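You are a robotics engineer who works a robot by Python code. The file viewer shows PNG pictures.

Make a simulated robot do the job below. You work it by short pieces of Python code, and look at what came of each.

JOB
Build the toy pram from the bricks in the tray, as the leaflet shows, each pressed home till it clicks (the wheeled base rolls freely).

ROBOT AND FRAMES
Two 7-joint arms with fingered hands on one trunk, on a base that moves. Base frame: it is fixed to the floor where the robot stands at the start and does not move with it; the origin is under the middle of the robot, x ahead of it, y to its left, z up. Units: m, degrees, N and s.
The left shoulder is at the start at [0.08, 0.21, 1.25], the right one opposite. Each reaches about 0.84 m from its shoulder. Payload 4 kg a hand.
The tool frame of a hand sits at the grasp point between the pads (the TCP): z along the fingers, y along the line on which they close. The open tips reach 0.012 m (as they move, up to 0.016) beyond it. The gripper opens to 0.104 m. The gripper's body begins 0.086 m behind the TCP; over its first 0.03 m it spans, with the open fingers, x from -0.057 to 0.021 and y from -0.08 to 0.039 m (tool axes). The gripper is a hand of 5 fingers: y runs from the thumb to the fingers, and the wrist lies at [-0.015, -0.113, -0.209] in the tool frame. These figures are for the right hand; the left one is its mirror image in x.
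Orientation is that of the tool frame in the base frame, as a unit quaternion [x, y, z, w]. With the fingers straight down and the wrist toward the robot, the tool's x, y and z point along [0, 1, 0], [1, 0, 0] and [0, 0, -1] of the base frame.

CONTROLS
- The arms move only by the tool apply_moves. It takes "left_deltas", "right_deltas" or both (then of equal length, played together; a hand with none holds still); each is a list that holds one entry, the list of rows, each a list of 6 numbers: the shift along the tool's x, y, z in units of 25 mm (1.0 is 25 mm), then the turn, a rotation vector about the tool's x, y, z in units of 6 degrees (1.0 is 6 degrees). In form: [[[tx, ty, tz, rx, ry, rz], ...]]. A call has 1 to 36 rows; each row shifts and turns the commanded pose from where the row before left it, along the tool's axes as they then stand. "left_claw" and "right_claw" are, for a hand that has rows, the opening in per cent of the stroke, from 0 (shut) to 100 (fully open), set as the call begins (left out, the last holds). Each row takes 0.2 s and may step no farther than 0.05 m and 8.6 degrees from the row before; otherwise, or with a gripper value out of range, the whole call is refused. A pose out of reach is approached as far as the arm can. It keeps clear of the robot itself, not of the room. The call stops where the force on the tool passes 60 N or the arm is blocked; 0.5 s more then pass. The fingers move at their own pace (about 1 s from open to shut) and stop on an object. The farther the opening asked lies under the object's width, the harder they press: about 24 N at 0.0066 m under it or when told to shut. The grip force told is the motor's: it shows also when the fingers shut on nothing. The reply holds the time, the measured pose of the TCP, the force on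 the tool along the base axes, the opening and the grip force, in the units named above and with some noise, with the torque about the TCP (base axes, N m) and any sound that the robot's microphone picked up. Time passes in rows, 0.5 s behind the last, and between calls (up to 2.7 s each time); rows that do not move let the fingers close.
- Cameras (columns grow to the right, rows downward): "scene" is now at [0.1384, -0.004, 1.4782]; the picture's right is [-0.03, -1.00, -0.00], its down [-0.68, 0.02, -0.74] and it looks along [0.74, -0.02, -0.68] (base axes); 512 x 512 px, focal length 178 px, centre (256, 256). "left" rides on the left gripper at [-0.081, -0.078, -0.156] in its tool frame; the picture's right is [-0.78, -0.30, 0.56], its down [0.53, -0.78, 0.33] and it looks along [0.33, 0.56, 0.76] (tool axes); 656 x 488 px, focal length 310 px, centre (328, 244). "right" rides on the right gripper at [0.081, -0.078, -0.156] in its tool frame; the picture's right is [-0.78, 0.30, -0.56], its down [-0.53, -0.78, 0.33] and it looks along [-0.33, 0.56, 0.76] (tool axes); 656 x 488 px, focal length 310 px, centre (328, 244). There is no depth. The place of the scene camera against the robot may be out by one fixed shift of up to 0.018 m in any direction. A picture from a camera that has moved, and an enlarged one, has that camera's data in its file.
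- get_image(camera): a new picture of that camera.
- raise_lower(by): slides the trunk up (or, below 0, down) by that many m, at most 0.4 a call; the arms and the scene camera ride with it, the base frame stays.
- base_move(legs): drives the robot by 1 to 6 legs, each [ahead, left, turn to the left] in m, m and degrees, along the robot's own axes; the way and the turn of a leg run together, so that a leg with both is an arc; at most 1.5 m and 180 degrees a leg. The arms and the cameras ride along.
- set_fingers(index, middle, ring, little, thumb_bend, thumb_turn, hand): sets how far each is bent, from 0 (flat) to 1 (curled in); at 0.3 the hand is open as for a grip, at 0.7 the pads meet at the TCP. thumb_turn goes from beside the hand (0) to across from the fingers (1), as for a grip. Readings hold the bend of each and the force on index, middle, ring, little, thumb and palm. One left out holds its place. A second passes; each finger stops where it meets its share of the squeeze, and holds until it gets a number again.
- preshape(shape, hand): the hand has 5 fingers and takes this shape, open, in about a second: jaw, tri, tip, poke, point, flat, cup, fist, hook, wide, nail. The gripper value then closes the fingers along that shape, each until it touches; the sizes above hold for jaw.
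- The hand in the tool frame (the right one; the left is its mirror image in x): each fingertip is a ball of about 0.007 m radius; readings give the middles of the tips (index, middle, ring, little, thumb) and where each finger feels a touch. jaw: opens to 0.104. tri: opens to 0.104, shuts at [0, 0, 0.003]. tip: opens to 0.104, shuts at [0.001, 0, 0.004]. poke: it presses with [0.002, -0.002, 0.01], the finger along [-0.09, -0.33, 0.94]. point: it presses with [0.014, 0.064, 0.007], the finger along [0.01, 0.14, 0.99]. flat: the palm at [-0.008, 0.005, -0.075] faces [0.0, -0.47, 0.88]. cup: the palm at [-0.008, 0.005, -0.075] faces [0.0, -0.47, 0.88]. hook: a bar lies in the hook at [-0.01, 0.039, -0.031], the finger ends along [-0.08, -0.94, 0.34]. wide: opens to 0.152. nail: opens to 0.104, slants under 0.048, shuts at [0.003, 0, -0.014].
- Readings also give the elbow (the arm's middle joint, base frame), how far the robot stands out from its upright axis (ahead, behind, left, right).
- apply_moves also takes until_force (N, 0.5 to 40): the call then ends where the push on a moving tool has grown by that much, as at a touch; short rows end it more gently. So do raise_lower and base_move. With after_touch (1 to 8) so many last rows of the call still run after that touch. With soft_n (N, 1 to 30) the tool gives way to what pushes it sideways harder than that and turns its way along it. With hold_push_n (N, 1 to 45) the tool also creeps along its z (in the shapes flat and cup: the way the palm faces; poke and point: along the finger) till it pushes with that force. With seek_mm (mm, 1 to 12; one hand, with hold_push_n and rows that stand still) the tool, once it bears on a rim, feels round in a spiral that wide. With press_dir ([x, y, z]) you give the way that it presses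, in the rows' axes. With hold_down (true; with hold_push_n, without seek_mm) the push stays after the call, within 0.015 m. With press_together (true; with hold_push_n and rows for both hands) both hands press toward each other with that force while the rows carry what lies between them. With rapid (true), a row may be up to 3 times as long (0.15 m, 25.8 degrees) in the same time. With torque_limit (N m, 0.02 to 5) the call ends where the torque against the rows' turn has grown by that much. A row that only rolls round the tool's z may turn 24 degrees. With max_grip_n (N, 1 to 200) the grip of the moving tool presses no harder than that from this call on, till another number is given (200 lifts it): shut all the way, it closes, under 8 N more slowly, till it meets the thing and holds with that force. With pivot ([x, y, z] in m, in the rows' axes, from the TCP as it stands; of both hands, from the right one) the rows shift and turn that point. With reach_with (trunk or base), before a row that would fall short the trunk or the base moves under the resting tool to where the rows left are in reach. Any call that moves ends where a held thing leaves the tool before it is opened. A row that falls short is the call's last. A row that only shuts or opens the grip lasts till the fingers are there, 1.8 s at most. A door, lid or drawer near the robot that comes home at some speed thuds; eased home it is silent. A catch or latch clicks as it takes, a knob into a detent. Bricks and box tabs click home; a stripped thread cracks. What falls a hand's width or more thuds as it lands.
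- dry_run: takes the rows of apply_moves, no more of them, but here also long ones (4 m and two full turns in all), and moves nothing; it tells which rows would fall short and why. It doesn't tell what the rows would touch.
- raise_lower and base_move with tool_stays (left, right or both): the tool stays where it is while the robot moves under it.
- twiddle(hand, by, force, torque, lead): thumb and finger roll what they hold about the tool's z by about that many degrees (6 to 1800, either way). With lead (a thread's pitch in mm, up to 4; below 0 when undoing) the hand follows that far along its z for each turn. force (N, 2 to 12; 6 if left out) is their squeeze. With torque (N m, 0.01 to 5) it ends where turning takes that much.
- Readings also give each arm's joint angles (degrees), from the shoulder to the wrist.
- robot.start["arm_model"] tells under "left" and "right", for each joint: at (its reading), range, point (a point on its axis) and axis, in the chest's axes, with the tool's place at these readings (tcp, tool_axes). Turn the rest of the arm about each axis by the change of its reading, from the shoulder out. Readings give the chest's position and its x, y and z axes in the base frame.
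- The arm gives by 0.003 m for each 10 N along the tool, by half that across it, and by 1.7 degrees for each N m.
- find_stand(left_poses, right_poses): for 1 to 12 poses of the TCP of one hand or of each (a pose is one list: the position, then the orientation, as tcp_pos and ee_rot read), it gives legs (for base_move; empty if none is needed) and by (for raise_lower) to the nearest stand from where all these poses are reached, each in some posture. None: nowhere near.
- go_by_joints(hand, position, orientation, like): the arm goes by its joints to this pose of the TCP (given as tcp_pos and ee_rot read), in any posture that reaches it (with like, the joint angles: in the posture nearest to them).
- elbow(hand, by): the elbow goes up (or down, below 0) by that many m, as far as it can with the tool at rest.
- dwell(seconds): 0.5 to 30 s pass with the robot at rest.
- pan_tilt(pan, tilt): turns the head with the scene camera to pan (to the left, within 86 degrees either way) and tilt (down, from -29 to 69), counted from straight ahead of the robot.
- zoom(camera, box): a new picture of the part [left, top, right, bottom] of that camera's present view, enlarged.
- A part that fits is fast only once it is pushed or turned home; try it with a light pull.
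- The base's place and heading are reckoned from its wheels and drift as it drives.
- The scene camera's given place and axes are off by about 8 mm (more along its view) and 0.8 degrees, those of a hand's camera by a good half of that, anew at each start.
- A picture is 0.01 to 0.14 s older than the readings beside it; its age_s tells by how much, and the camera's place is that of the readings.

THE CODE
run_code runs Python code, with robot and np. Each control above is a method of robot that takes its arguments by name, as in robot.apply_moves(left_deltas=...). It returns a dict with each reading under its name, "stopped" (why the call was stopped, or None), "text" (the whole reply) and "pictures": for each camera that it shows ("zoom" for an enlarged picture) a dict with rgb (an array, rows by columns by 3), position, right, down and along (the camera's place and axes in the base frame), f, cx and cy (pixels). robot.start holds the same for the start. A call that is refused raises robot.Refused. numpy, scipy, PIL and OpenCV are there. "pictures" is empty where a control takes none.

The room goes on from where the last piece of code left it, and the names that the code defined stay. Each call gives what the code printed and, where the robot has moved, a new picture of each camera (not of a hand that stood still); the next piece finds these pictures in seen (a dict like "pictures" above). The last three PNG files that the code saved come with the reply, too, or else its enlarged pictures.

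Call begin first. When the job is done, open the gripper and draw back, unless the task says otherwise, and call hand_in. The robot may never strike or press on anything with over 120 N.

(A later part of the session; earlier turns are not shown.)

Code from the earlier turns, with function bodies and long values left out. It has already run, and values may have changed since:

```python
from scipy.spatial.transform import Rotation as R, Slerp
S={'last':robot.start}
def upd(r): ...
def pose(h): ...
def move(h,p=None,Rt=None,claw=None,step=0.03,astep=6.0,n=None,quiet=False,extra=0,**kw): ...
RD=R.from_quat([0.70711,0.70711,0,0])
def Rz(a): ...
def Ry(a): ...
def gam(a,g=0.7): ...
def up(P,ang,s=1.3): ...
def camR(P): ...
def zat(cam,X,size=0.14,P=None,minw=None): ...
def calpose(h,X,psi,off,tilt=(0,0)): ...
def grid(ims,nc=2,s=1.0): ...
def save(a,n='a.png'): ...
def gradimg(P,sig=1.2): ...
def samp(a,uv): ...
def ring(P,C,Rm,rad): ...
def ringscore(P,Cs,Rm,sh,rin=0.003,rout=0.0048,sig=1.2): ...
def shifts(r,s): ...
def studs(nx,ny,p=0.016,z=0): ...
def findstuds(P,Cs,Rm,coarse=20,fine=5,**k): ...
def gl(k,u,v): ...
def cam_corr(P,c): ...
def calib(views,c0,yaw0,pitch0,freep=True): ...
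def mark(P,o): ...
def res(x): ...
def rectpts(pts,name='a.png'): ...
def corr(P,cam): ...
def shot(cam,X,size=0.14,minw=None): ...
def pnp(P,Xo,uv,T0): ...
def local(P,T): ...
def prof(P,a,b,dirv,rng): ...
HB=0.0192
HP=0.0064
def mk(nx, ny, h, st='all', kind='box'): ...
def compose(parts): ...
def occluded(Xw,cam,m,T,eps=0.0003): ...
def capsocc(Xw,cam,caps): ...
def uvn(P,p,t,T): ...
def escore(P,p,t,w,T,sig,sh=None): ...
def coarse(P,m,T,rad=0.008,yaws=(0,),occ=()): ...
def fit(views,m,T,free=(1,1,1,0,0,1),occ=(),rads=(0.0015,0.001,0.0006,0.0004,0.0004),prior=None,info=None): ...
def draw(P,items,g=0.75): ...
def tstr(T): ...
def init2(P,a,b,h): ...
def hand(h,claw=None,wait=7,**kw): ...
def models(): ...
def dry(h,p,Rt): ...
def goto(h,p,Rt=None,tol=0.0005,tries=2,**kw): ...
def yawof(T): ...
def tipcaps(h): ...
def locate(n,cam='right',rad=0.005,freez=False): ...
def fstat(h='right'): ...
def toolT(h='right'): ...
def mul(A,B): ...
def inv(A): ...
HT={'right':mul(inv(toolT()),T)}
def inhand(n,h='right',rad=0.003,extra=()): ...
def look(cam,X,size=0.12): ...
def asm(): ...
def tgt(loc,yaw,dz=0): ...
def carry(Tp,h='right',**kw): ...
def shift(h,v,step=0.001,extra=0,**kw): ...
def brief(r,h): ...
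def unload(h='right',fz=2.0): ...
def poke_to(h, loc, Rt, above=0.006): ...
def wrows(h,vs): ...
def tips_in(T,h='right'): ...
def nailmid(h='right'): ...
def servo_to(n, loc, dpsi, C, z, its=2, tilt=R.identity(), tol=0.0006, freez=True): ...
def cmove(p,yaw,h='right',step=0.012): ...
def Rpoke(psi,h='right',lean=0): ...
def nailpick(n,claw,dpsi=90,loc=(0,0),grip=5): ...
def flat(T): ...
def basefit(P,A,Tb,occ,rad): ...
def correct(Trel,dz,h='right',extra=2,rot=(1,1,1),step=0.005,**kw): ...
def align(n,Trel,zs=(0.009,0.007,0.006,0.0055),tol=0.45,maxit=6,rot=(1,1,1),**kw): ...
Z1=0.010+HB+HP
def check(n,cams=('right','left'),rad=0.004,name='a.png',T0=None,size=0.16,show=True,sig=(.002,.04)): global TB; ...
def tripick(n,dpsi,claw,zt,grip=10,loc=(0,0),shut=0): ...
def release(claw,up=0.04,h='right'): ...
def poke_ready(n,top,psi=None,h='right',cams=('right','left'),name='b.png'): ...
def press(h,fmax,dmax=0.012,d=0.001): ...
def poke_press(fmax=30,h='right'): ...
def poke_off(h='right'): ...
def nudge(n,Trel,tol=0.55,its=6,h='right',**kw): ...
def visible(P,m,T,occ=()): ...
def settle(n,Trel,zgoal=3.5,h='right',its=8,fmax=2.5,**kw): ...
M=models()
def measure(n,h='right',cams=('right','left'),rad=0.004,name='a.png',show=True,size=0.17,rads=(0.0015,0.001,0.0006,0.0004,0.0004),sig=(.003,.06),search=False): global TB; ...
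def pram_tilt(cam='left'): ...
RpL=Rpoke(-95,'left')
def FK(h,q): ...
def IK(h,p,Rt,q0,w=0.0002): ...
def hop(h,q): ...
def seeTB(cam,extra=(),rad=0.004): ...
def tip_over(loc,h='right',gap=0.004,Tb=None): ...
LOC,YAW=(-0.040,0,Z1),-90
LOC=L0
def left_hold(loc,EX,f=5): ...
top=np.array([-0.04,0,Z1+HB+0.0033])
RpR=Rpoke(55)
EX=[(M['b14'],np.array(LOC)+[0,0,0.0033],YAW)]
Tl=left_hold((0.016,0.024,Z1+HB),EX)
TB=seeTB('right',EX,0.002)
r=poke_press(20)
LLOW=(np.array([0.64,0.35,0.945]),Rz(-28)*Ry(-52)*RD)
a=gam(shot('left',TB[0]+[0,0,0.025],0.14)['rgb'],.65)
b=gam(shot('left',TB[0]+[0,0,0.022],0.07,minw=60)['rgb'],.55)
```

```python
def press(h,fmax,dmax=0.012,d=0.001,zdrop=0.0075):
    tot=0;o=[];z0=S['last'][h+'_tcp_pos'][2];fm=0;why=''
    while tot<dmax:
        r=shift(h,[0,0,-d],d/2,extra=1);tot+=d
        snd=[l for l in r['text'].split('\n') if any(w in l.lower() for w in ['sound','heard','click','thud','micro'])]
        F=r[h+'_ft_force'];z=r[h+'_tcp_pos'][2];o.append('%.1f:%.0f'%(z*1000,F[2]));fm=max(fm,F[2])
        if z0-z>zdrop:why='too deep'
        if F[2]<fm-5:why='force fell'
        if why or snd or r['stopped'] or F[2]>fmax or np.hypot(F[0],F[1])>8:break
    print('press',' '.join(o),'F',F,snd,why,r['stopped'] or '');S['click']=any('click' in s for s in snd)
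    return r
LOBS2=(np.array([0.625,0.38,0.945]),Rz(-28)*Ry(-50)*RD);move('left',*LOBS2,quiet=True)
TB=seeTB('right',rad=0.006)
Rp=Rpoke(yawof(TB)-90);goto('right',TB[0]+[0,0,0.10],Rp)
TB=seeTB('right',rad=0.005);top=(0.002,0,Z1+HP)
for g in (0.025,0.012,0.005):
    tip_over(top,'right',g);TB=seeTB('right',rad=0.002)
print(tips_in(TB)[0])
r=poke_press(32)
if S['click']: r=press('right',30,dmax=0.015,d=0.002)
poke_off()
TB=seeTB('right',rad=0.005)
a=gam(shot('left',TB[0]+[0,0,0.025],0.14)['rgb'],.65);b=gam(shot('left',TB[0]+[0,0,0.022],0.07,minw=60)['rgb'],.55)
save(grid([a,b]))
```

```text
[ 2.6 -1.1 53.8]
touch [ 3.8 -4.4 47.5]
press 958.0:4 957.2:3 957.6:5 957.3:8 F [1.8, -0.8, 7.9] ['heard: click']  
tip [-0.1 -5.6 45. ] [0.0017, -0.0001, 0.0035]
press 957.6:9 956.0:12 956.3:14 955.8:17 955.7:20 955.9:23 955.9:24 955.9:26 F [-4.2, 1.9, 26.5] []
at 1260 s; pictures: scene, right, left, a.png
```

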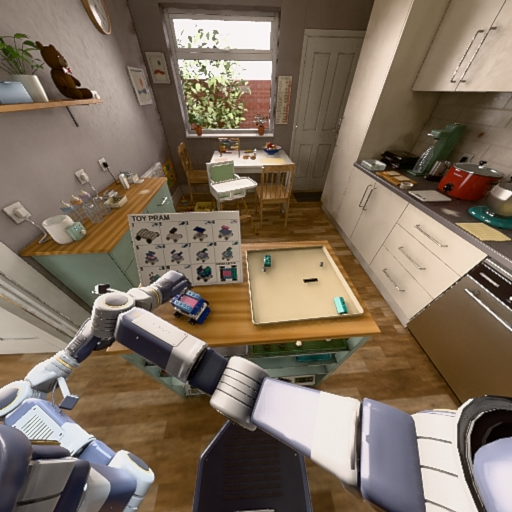

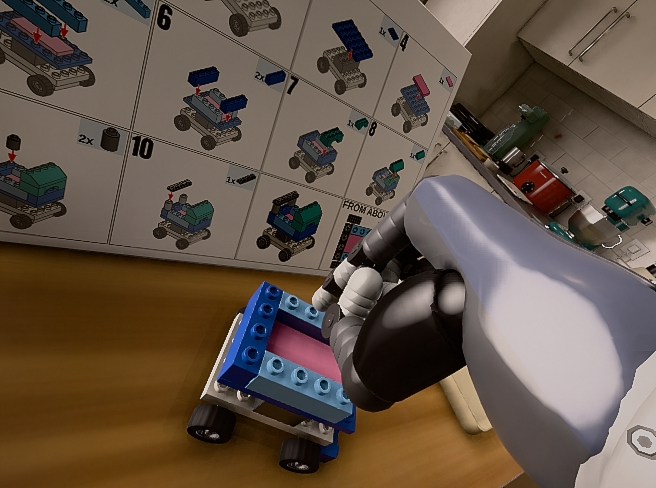

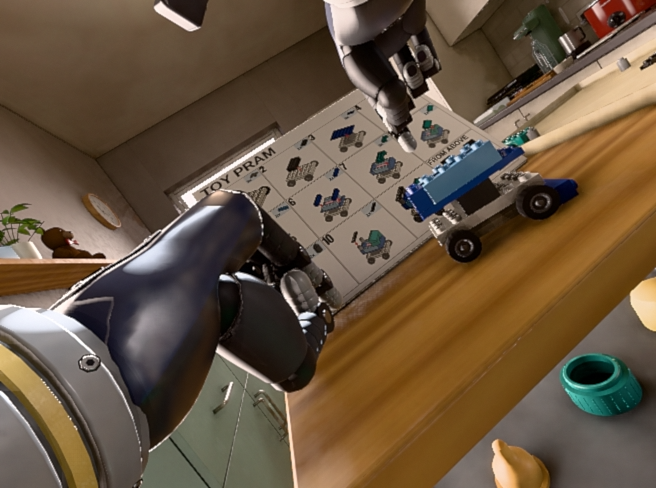

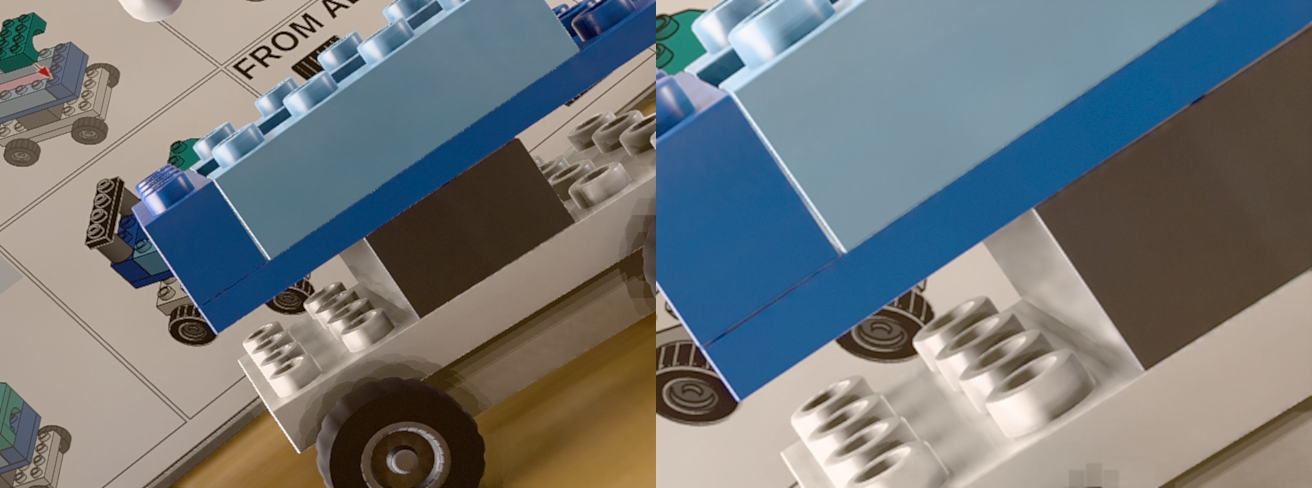

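```python
ZTAB=TB[0][2]-0.0205
Rg=Rz(yawof(TB)-90)*RD*Ry(20);print(Rg.apply([0,0,-1]))
Xb=TB[0]+TB[1].apply([-0.075,0.0,0])
move('right',np.r_[Xb[:2],1.02],Rz(-20)*RD,quiet=True)
upd(robot.preshape(shape='tip',hand='right'));hand('right',76)
goto('right',np.r_[Xb[:2]+[0,-0.03],0.98],Rz(10)*RD)
P=look('right',np.r_[Xb[:2],0.895],0.16);TB=seeTB('right',rad=0.005)
save(grid([gam(P['rgb']),gam(shot('left',np.r_[Xb[:2],0.895],0.1)['rgb'])]))
```

```text
[-0.1445 -0.31    0.9397]
at 1268 s; pictures: scene, right, a.png
```

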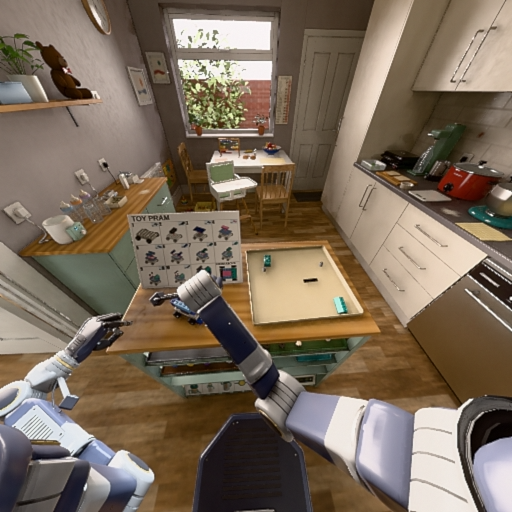

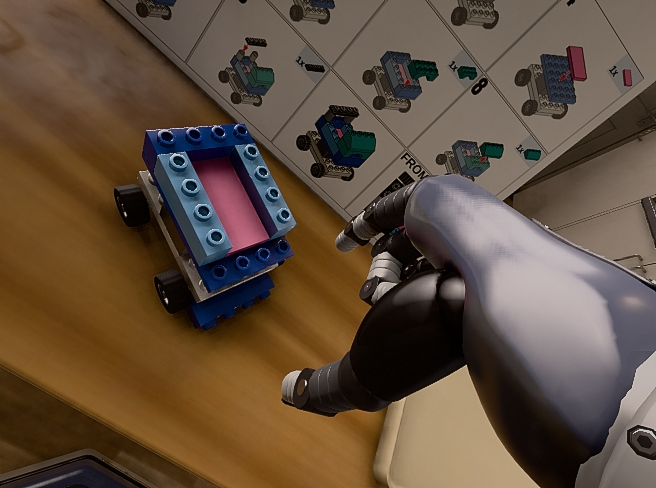

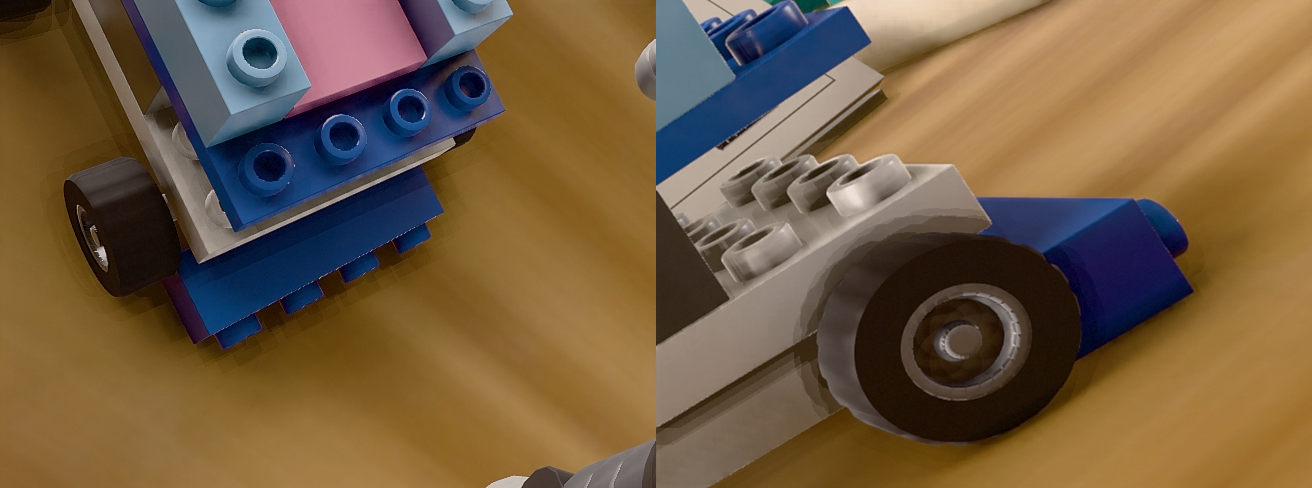

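```python
import inspect
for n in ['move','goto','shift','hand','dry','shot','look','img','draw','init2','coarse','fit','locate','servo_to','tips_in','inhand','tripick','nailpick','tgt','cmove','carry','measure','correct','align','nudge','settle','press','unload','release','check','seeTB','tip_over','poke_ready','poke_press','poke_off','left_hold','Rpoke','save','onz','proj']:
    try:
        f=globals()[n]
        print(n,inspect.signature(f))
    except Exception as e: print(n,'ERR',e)
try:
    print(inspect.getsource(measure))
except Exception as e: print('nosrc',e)
print(pose('right'),pose('left'))
P=robot.get_image(camera='right');P2=robot.get_image(camera='left');P3=robot.get_image(camera='scene')
from PIL import Image
Image.fromarray(P['pictures']['right']['rgb']).save('r.png')
Image.fromarray(P2['pictures']['left']['rgb']).save('l.png')
Image.fromarray(P3['pictures']['scene']['rgb']).save('s.png')
```

```text
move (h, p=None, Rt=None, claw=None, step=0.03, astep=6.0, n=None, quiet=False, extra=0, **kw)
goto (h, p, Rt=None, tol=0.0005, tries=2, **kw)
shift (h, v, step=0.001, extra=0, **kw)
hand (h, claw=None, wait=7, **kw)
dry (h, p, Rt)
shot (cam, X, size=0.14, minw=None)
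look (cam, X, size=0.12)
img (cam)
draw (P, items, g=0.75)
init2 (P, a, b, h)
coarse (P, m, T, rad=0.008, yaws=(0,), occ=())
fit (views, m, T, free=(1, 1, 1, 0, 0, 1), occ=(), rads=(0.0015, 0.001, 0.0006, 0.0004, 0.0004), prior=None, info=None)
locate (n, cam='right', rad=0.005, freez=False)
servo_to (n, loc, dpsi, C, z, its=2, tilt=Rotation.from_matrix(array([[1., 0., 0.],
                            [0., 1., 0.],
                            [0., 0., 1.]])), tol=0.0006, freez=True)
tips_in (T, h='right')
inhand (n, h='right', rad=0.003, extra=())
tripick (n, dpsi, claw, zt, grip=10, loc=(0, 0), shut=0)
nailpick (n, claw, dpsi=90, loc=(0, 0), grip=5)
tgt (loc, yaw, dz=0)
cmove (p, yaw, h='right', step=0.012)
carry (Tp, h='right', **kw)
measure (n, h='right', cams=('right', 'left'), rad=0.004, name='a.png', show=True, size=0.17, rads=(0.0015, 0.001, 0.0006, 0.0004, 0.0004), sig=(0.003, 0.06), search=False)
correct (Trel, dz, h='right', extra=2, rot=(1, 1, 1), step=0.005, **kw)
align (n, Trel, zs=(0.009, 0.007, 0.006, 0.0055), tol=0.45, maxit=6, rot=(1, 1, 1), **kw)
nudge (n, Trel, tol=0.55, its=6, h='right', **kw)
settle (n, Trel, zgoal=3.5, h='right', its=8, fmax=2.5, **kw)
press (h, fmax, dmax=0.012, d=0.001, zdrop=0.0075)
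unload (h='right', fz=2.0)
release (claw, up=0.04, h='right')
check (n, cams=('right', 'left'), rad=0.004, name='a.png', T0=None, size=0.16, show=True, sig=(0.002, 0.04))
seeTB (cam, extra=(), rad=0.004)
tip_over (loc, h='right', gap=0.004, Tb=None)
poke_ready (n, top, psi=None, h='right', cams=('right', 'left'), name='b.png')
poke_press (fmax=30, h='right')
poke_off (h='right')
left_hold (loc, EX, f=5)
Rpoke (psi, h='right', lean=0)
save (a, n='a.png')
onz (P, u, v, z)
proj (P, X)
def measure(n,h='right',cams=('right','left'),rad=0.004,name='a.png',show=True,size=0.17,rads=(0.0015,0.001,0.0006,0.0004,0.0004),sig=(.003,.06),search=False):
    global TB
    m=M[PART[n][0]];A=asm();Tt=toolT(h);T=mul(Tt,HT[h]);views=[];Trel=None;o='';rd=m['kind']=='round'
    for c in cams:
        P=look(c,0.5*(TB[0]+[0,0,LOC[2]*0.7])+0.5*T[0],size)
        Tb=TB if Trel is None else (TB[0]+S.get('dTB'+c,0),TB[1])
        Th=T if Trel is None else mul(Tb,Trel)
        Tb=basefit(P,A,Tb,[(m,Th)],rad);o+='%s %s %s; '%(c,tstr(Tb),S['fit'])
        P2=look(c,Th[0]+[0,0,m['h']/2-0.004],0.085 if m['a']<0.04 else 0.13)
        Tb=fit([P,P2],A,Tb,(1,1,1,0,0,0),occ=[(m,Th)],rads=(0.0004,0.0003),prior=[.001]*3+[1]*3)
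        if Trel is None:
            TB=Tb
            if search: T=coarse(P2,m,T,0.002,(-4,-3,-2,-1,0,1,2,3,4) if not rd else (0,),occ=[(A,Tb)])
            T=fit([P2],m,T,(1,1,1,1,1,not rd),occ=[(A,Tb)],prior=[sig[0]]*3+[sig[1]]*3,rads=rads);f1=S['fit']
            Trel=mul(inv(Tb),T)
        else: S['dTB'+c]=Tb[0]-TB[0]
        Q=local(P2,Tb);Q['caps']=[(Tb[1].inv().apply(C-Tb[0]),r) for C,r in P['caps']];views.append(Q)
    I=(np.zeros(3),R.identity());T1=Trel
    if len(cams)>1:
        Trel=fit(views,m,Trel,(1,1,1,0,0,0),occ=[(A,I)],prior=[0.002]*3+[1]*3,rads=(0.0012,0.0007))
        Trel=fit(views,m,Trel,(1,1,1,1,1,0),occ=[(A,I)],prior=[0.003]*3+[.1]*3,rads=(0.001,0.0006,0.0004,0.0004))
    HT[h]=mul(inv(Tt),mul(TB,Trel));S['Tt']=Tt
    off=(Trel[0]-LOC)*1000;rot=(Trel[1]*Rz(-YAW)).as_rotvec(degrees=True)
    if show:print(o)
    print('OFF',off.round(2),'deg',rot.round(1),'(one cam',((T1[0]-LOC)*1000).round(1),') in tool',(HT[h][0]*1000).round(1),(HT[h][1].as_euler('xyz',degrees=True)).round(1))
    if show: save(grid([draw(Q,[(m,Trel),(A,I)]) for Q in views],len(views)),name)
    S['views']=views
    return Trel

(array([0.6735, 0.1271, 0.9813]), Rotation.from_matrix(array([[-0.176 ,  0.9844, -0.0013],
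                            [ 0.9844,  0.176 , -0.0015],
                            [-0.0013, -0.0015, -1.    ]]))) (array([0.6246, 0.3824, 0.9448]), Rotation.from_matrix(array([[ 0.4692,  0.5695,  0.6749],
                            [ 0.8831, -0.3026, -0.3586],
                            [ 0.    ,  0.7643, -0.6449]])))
at 1268 s; pictures: r.png, l.png, s.png
```

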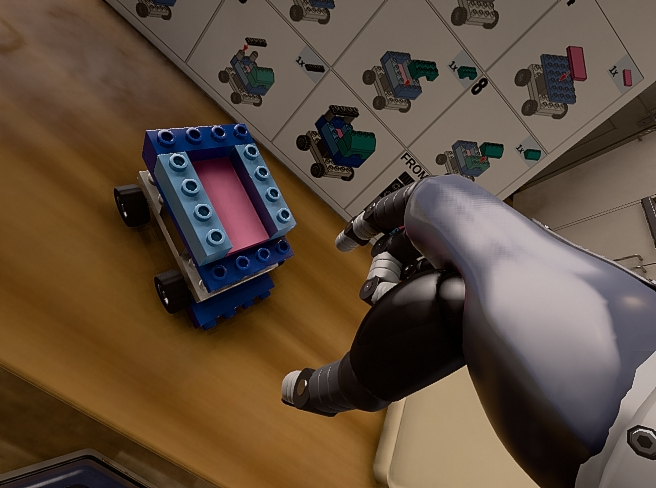

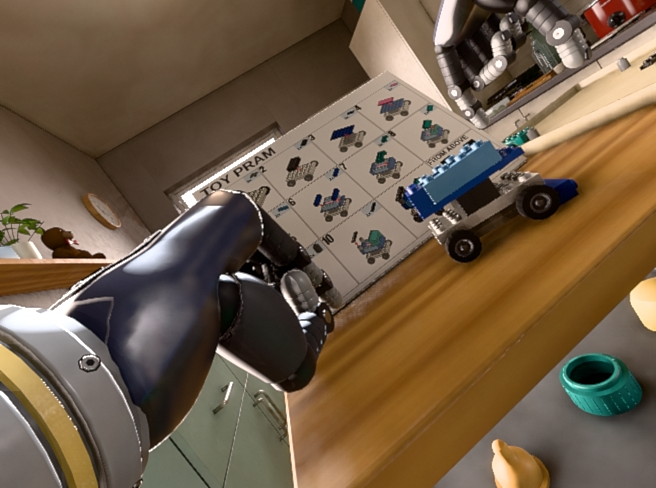

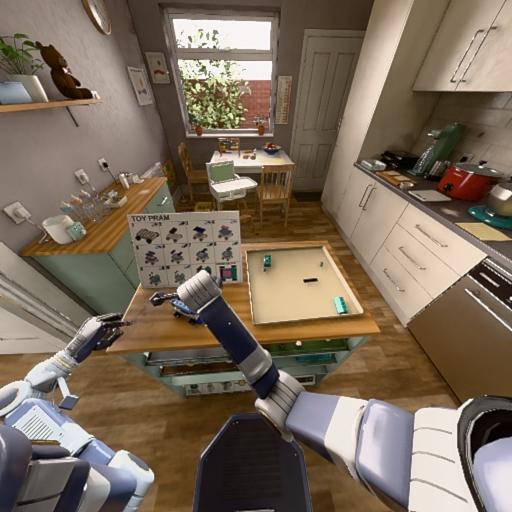

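```python
TB=seeTB('right',rad=0.005);print(tstr(TB),S['fit'])
RS=R.from_matrix(np.array([[0,-1,0],[0,0,1],[-1,0,0]]).T)  # brick x=-y, y=+z, z=-x
print(np.linalg.det(RS.as_matrix()))
m=M['b14'];A=asm()
Tl=seeTB('left',rad=0.005);S['dTBleft']=Tl[0]-TB[0];print(tstr(Tl),S['fit'])
T=mul(TB,(np.array([-0.047,0.005,-0.0205+0.00765]),RS))
P=look('right',T[0],0.13);Pl=look('left',T[0]+S['dTBleft'],0.13)
save(grid([draw(P,[(m,T),(A,TB)]),gam(P['rgb'],0.6) if True else 0,draw(Pl,[(m,(T[0]+S['dTBleft'],T[1])),(A,Tl)]),gam(Pl['rgb'],0.6)],2),'a.png')
```

```text
(0.7042 0.2218 0.9064) tilt 0.1 0.8 yaw 64.6 (1090, 0.111)
1.0
(0.7054 0.2218 0.9063) tilt 0.2 0.3 yaw 64.9 (564, 0.105)
at 1268 s; pictures: a.png
```

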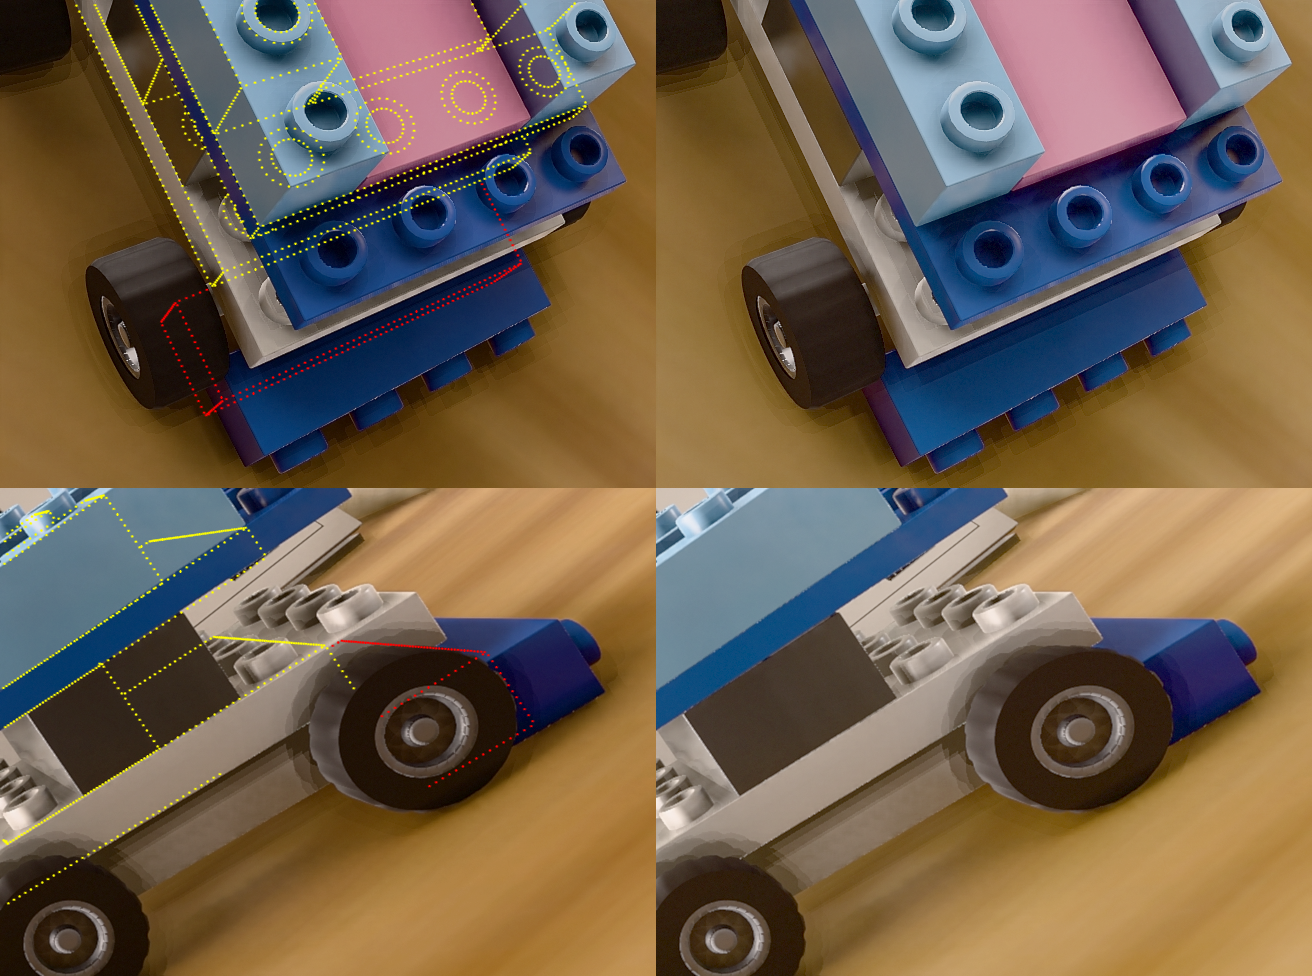

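```python
A=asm()
P=look('right',TB[0]+[0,-0.015,0.035],0.2)
T0=mul(flat(TB),(np.array([-0.02,0,0]),R.identity()))
Tb=basefit(P,A,T0,[],0.01);print(tstr(Tb),S['fit'])
TB=Tb
Tl=seeTB('left',rad=0.005);S['dTBleft']=Tl[0]-TB[0];print(tstr(Tl),S['fit'])
T=mul(TB,(np.array([-0.047,0.005,-0.0205+0.00765]),RS))
P=look('right',T[0],0.13);Pl=look('left',T[0]+S['dTBleft'],0.13)
T=coarse(P,m,T,0.006,(-6,-4,-2,0,2,4,6),occ=[(A,TB)]);T=fit([P],m,T,(1,1,0,0,0,1),occ=[(A,TB)]);print(S['fit'],mul(inv(TB),T)[0],(mul(inv(TB),T)[1]*RS.inv()).as_rotvec(degrees=True))
save(grid([draw(P,[(m,T),(A,TB)]),draw(Pl,[(m,(T[0]+S['dTBleft'],T[1])),(A,Tl)])],2),'a.png')
```

```text
(0.6973 0.2073 0.9067) tilt 0.1 0.8 yaw 64.6 (1939, 0.129)
(0.6952 0.2092 0.9070) tilt 0.2 0.3 yaw 64.6 (835, 0.133)
(98, 0.066) [-0.0424  0.0033 -0.0128] [-0.0167  0.0014  1.1451]
at 1268 s; pictures: a.png
```

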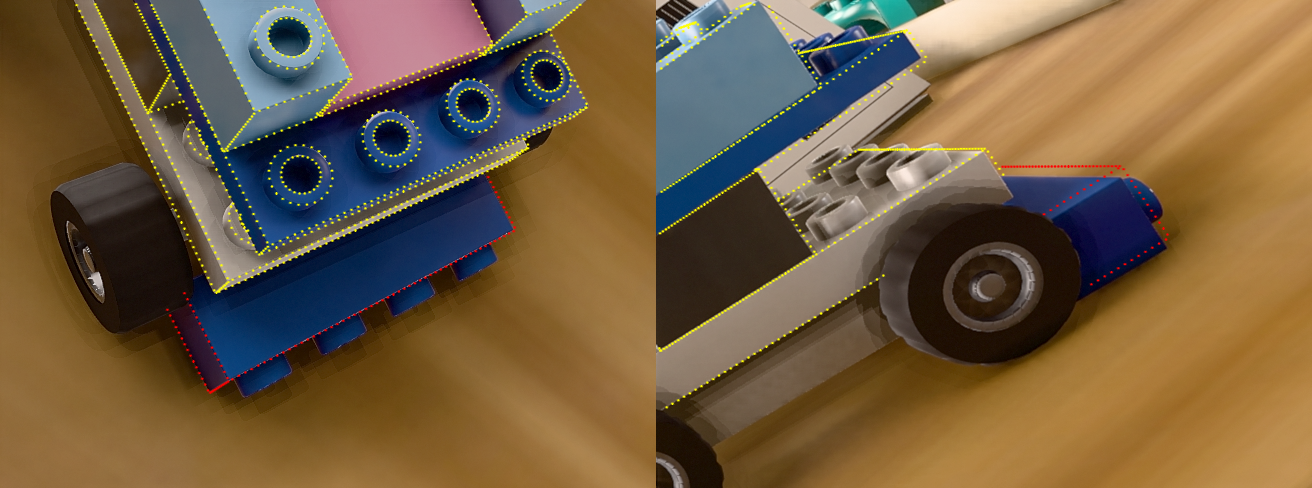

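```python
TDB=T
Rg=Rz(yawof(TB)-90)*RD
X=TB[0]+TB[1].apply([0,0,Z1+0.010])
print(dry('right',X,Rg))
move('right',[0.675,0.15,1.0],Rg,claw=80,quiet=True,max_grip_n=12)
goto('right',X+[0,0,0.035],Rg)
TB=seeTB('right',rad=0.005);print(tstr(TB),S['fit']);print(tips_in(TB));fstat()
print((np.array(S['last']['right_fingertips'])*1000).round(1))
save(draw(S['Pright'],[(S['A'],TB)]))
```

```text
every row is in reach
(0.6975 0.2093 0.9066) tilt 0.1 0.2 yaw 64.9 (1580, 0.131)
[[ -0.5 -48.5  74.9]
 [-10.9   4.9 126. ]
 [ -2.4  50.7  76.4]]
  fingers [0.0, 0.0, 0.1, 0.0, 0.0, 0.1] w 0.0856 g 0.0 tips [[0.9, 49.1, 4.2], [-8.9, -4.4, -47.0], [-0.2, -50.1, 2.6]]
[[  0.9  49.1   4.2]
 [ -8.9  -4.4 -47. ]
 [-24.9  -6.2 -54.6]
 [-35.8  -7.3 -61.7]
 [ -0.2 -50.1   2.6]]
at 1272 s; pictures: scene, right, a.png
```

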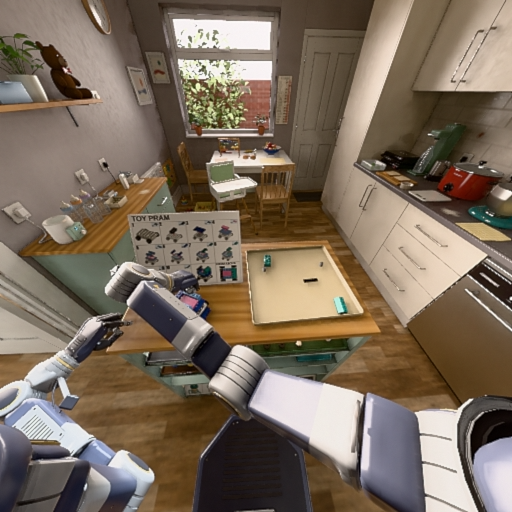

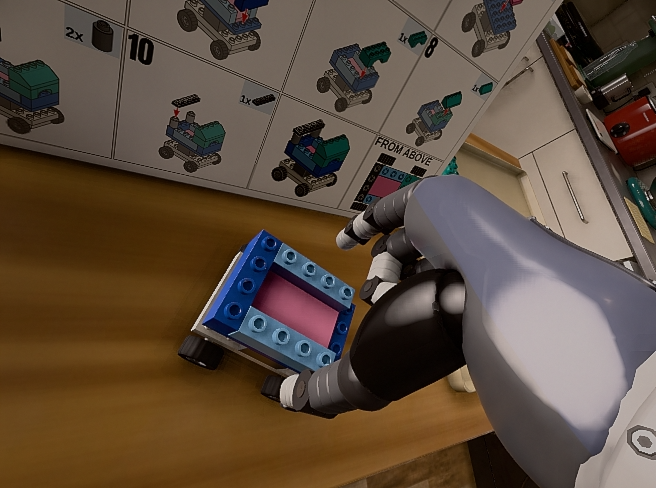

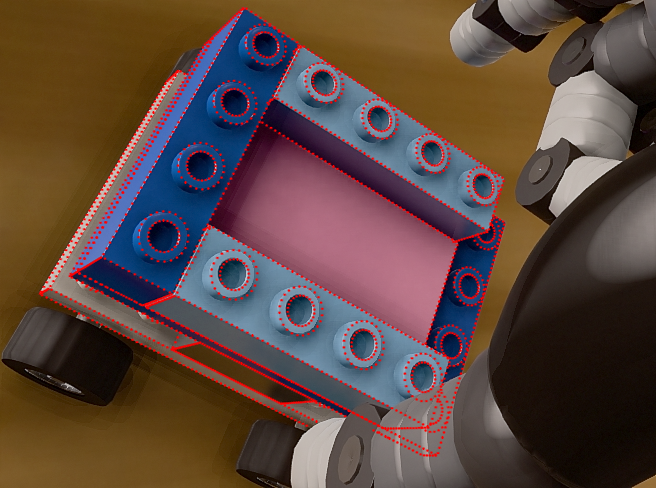

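```python
tp=tips_in(TB);mid=(tp[0]+tp[2])/2000
r=shift('right',TB[1].apply(np.array([0,0,Z1-0.003])-mid),0.004,until_force=3,extra=1);brief(r,'right')
print(tips_in(TB))
r=hand('right',55,wait=10,max_grip_n=3);fstat();print(tips_in(TB))
r=shift('right',Rz(yawof(TB)).apply([0.036,0,0]),0.003,until_force=4,extra=2);brief(r,'right');fstat()
r=hand('right',78,wait=7)
r=shift('right',[0,0,0.05],0.01,extra=1);brief(r,'right')
TB=(TB[0]+Rz(yawof(TB)).apply([0.036,0,0]),TB[1])
TB=seeTB('right',rad=0.007);print(tstr(TB),S['fit'])
save(draw(S['Pright'],[(S['A'],TB)]))
```

```text
right t 1274.3 pos [0.6988, 0.208, 0.9446] F [0.4, 1.0, 0.7] w 0.0856 g 0.1 stop: 
[[  0.4 -49.4  32.7]
 [ -9.9   4.1  83.8]
 [ -1.3  49.8  34.2]]
  fingers [1.4, 0.4, 0.0, 0.1, 2.5, 0.0] w 0.0634 g 2.9 tips [[0.1, 36.6, 3.8], [-9.7, -4.3, -52.5], [-0.2, -37.5, 3.1]]
[[ -0.4 -36.7  33. ]
 [-10.7   4.2  89.2]
 [ -1.2  37.4  33.6]]
right t 1280.3 pos [0.7142, 0.2425, 0.945] F [0.2, -0.2, 0.1] w 0.0637 g 3.5 stop: 
  fingers [1.9, 0.3, 0.1, 0.0, 2.0, 0.0] w 0.0637 g 3.5 tips [[-0.6, 37.7, 4.2], [-9.7, -4.3, -52.5], [-0.2, -37.5, 3.1]]
right t 1284.4 pos [0.7124, 0.2422, 0.9962] F [0.3, -0.6, 0.4] w 0.0834 g 0.0 stop: 
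(0.7139 0.2415 0.9075) tilt 0.1 0.1 yaw 65.2 (1592, 0.133)
at 1284 s; pictures: scene, right, a.png
```

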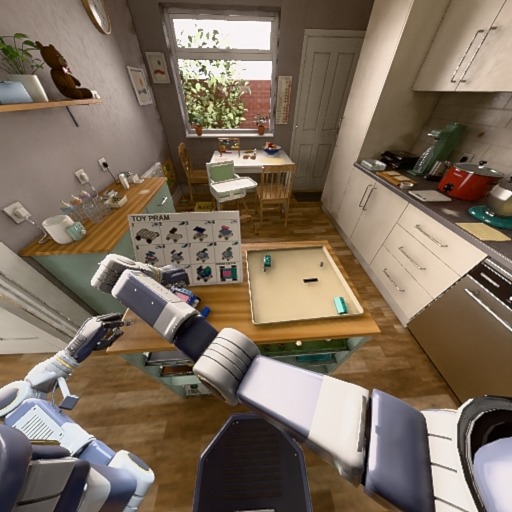

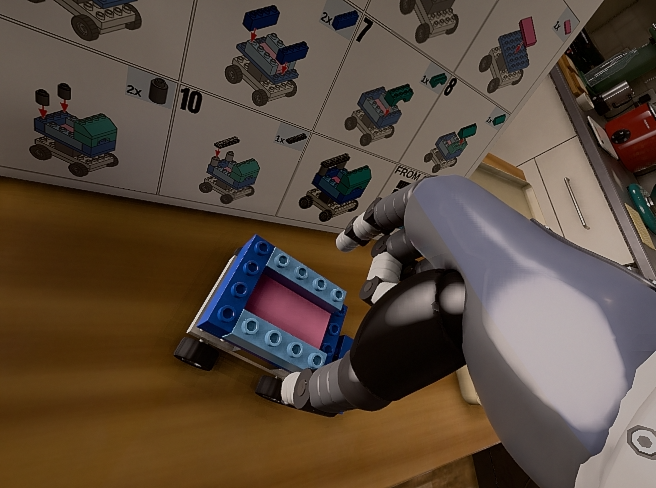

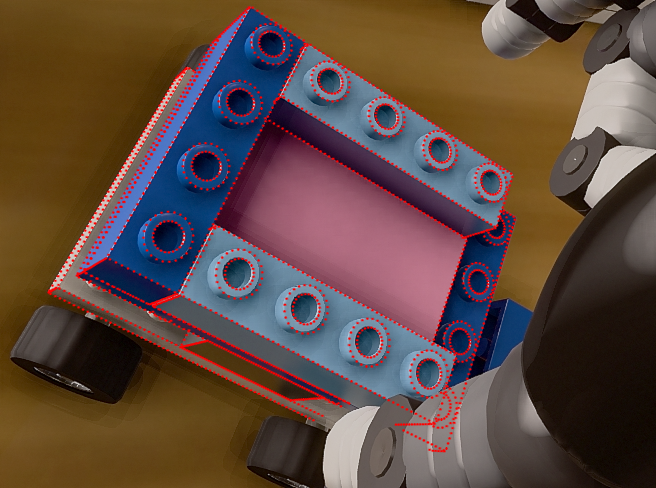

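```python
yb=yawof(TB)
c=TDB[0]+TDB[1].apply([0,0,0.012]);print(c)
for psi in (yb-90,):
    for a in (20,30,40):
        Rg=Rz(psi)*RD*Ry(a);print(psi,a,Rg.apply([0,0,-1]).round(2),dry('right',c,Rg))
for psi in (-45,-25,0,20):
    for a in (-45,-52):
        Rg=Rz(psi)*RD*Ry(a);print(psi,a,dry('right',np.array([0.73,-0.22,0.903]),Rg)[:150])
```

```text
[0.6712 0.1593 0.8947]
-24.76101943104827 20 [-0.14 -0.31  0.94] every row is in reach
-24.76101943104827 30 [-0.21 -0.45  0.87] every row is in reach
-24.76101943104827 40 [-0.27 -0.58  0.77] every row is in reach
-45 -45 every row is in reach
-45 -52 every row is in reach
-25 -45 every row is in reach
-25 -52 every row is in reach
0 -45 every row is in reach
0 -52 every row is in reach
20 -45 every row is in reach
20 -52 every row is in reach
at 1284 s; pictures: scene
```

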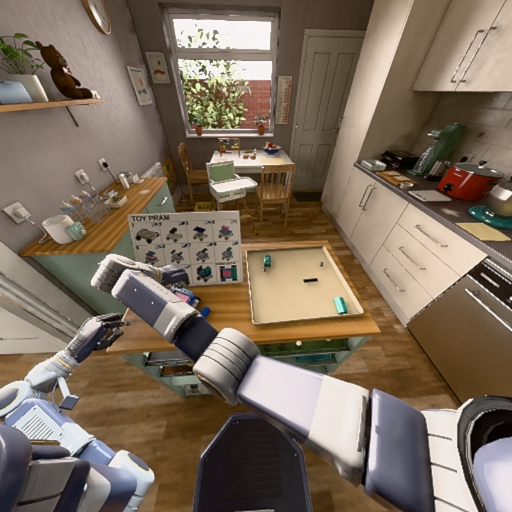

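```python
m=M['b14']
def seeDB(rad=0.004,free=(1,1,1,0,0,1)):
    global TDB
    A=asm();P=look('right',TDB[0]+TDB[1].apply([0,0,0.01]),0.12)
    T=coarse(P,m,TDB,rad,(-4,-2,0,2,4),occ=[(A,TB)]);T=fit([P],m,T,free,occ=[(A,TB)]);TDB=T
    print('brick',T[0].round(4),'yaw',round(np.degrees(np.arctan2(*T[1].apply([1,0,0])[1::-1])),1),S['fit']);return P
yb=np.degrees(np.arctan2(*TDB[1].apply([1,0,0])[1::-1]));print(yb)
Rg=Rz(yb)*RD*Ry(25)
c=TDB[0]+TDB[1].apply([0,0,0.0115])
move('right',c+[0,0,0.10],Rg,quiet=True)
goto('right',c+[0,0,0.035],Rg)
P=seeDB(0.006);print(tips_in(TDB));save(draw(P,[(m,TDB)]))
```

```text
-24.210563242362777
brick [0.676  0.1721 0.8921] yaw -24.2 (152, 0.033)
[[ 46.2  34.3  12.4]
 [ -4.4  76.   43. ]
 [-49.   35.4  13.1]]
at 1288 s; pictures: scene, right, a.png
```

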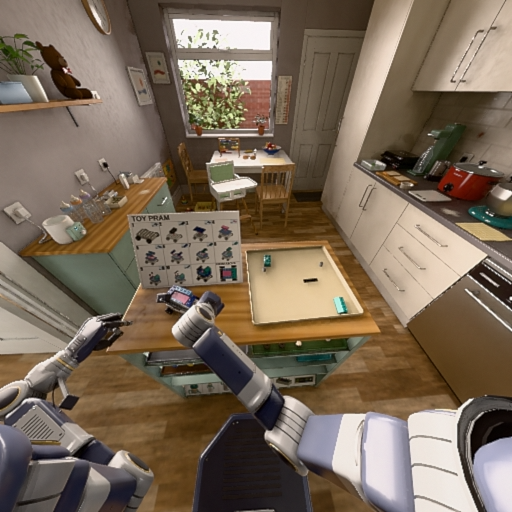

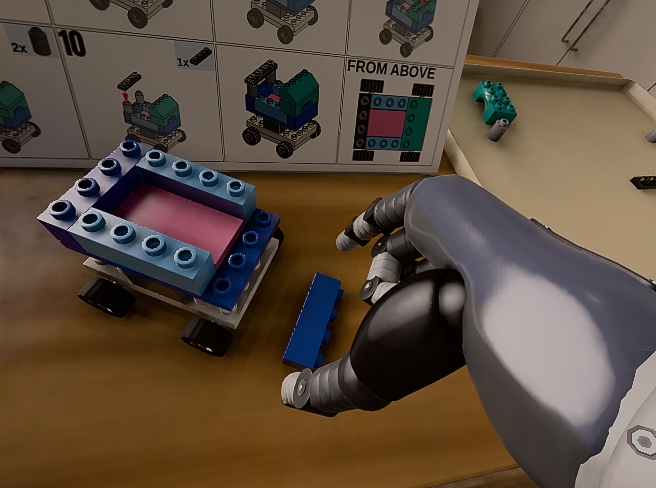

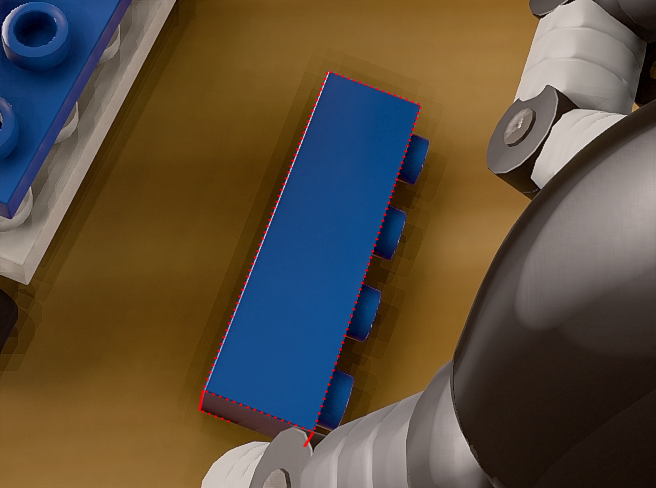

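```python
def tipsto(T,want,step=0.003,**kw):
    tp=tips_in(T);mid=(tp[0]+tp[2])/2000
    return shift('right',T[1].apply(np.array(want)-mid),step,extra=2,**kw)
r=tipsto(TDB,[0,0.014,0.0115],until_force=3);brief(r,'right')
P=seeDB(0.003);print(tips_in(TDB))
r=tipsto(TDB,[0,0.0017,0.0115],0.002,until_force=2.5);brief(r,'right')
P=seeDB(0.003);print(tips_in(TDB));fstat()
save(draw(P,[(m,TDB)]))
```

```text
right t 1290.3 pos [0.6732, 0.1597, 0.9097] F [-1.1, 0.0, -0.1] w 0.0834 g 0.0 stop: 
brick [0.6771 0.172  0.8922] yaw -24.3 (173, 0.032)
[[ 47.5  12.8  11.1]
 [ -3.2  54.3  41.7]
 [-47.7  13.5  11.9]]
right t 1292.1 pos [0.6734, 0.1599, 0.8989] F [0.0, -0.1, 0.0] w 0.0834 g 0.1 stop: 
brick [0.6763 0.173  0.8924] yaw -24.3 (174, 0.033)
[[ 47.2   2.8  10.5]
 [ -3.4  44.3  41.1]
 [-48.    3.6  11.3]]
  fingers [0.0, 0.0, 0.0, 0.1, 0.1, 0.1] w 0.0834 g 0.1 tips [[0.1, 46.9, 3.7], [-9.5, -3.9, -46.8], [0.0, -48.3, 2.9]]
at 1292 s; pictures: scene, right, a.png
```

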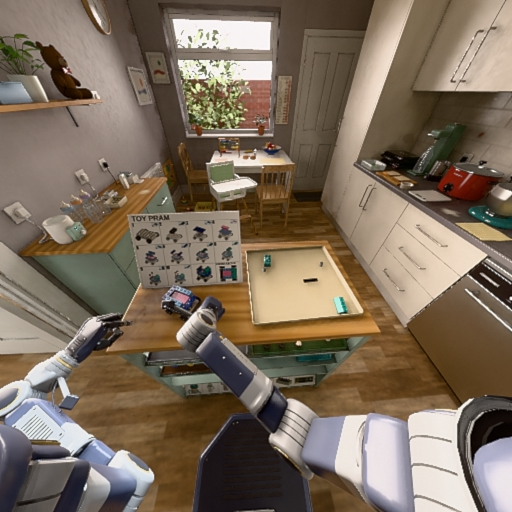

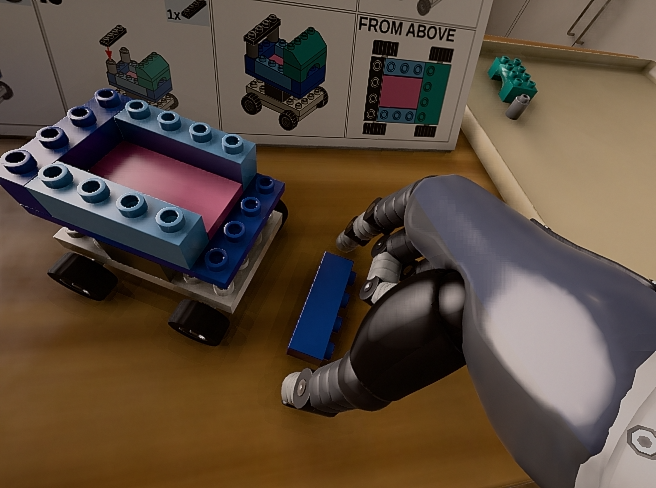

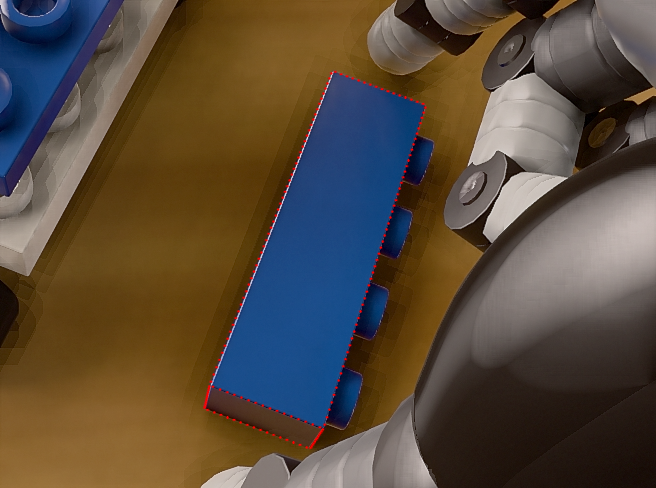

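```python
r=shift('right',[0,0,-0.002],0.001,extra=2,until_force=2.5);brief(r,'right')
P=seeDB(0.002);print(tips_in(TDB))
r=hand('right',50,wait=10,max_grip_n=4);fstat()
r=hand('right',None,wait=4,max_grip_n=7);fstat()
P=seeDB(0.002);print(tips_in(TDB));HT['right']=mul(inv(toolT()),TDB)
r=shift('right',[0,0,0.015],0.004,extra=1);brief(r,'right');fstat()
P,m,T=inhand('db1',rad=0.002);print(tips_in(T),T[1].apply([0,0,1]).round(2));save(draw(P,[(m,T)]))
```

```text
right t 1293.1 pos [0.672, 0.1603, 0.8988] F [-0.2, -0.2, 0.3] w 0.0834 g 0.1 stop: 
brick [0.6774 0.1718 0.8937] yaw -24.2 (175, 0.033)
[[ 47.1   0.7  10.5]
 [ -3.4  42.3  41.1]
 [-48.1   1.6  11.3]]
  fingers [2.5, 0.1, 0.1, 0.0, 2.6, 0.0] w 0.0637 g 4.0 tips [[-0.2, 37.8, 4.0], [-9.0, -3.9, -55.0], [-0.2, -37.6, 3.3]]
  fingers [6.5, 0.1, 0.1, 0.0, 6.5, 0.0] w 0.0609 g 7.0 tips [[-0.1, 36.3, 4.3], [-8.8, -1.9, -57.7], [0.0, -36.9, 2.8]]
brick [0.6775 0.1716 0.894 ] yaw -24.0 (132, 0.031)
[[ 36.3  -0.1  10.6]
 [ -1.8  52.2  45.1]
 [-36.9   1.5  11. ]]
right t 1297.9 pos [0.673, 0.1608, 0.9119] F [0.1, -0.9, -0.8] w 0.0609 g 6.4 stop: 
  fingers [6.5, 0.1, 0.1, 0.0, 6.5, 0.0] w 0.0609 g 6.4 tips [[-0.1, 36.3, 4.3], [-8.8, -1.9, -57.7], [0.0, -36.9, 2.8]]
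held (0.6774 0.1738 0.9069) tilt 88.3 -0.2 yaw -24.0 (137, 0.037) in tool [ 9.3 -0.   9.1]
[[ 36.3  -0.1  10.5]
 [ -1.5  51.8  45.9]
 [-36.9   1.7  11.1]] [-0.41 -0.91  0.03]
at 1298 s; pictures: scene, right, a.png
```

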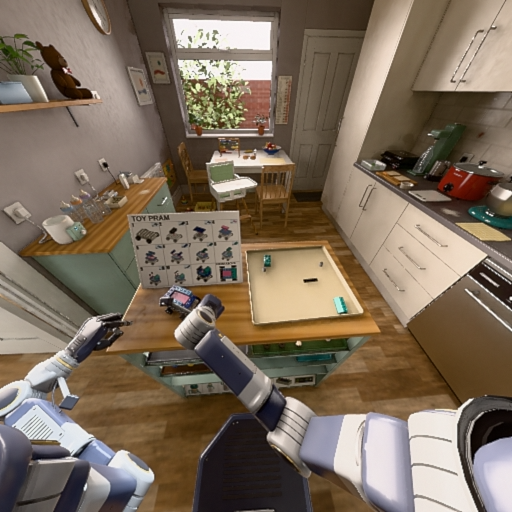

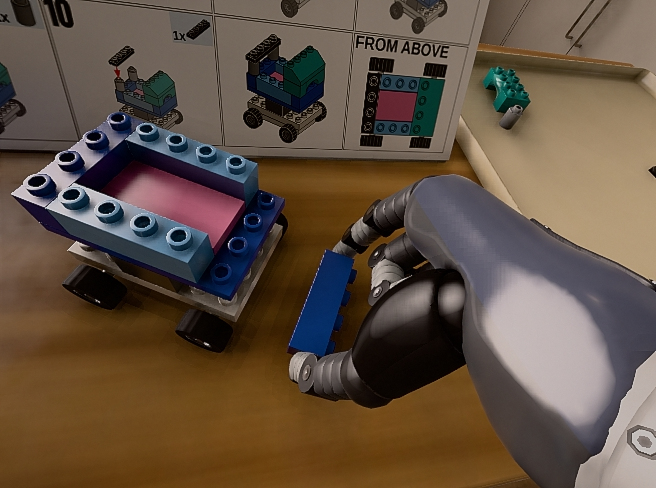

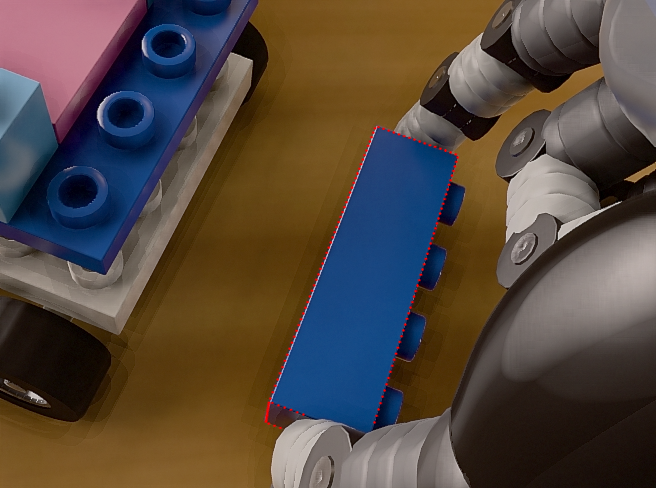

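```python
r=shift('right',[0,0,0.06],0.015)
r=move('right',[0.70,-0.05,0.99],Rz(-30)*RD,step=0.02,astep=4,quiet=True)
Rs=Rz(-33)*RD*Ry(-48)
r=move('right',[0.72,-0.23,0.94],Rs,step=0.02,astep=4,extra=2);fstat()
P,m,T=inhand('db1',rad=0.003);print(tips_in(T),T[1].apply([0,0,1]).round(2),np.degrees(np.arccos(T[1].apply([0,0,1])[2])));save(draw(P,[(m,T)]))
```

```text
right t 1305.6 pos [0.7225, -0.2314, 0.9402] F [0.0, -0.2, -0.1] w 0.0593 g 6.9 stop: 
  fingers [6.5, 0.0, 0.0, 0.1, 6.5, 0.0] w 0.0593 g 6.9 tips [[-0.1, 36.3, 4.3], [-8.8, -1.9, -57.7], [0.0, -36.9, 2.8]]
held (0.7207 -0.2355 0.9252) tilt 19.1 -0.7 yaw -30.3 (121, 0.047) in tool [ 8.3  1.7 11.4]
[[ 34.7   1.8  10.3]
 [ -1.1  56.9  42.9]
 [-38.3   6.2  11.2]] [-0.17 -0.28  0.95] 19.063131065259267
at 1306 s; pictures: scene, right, a.png
```

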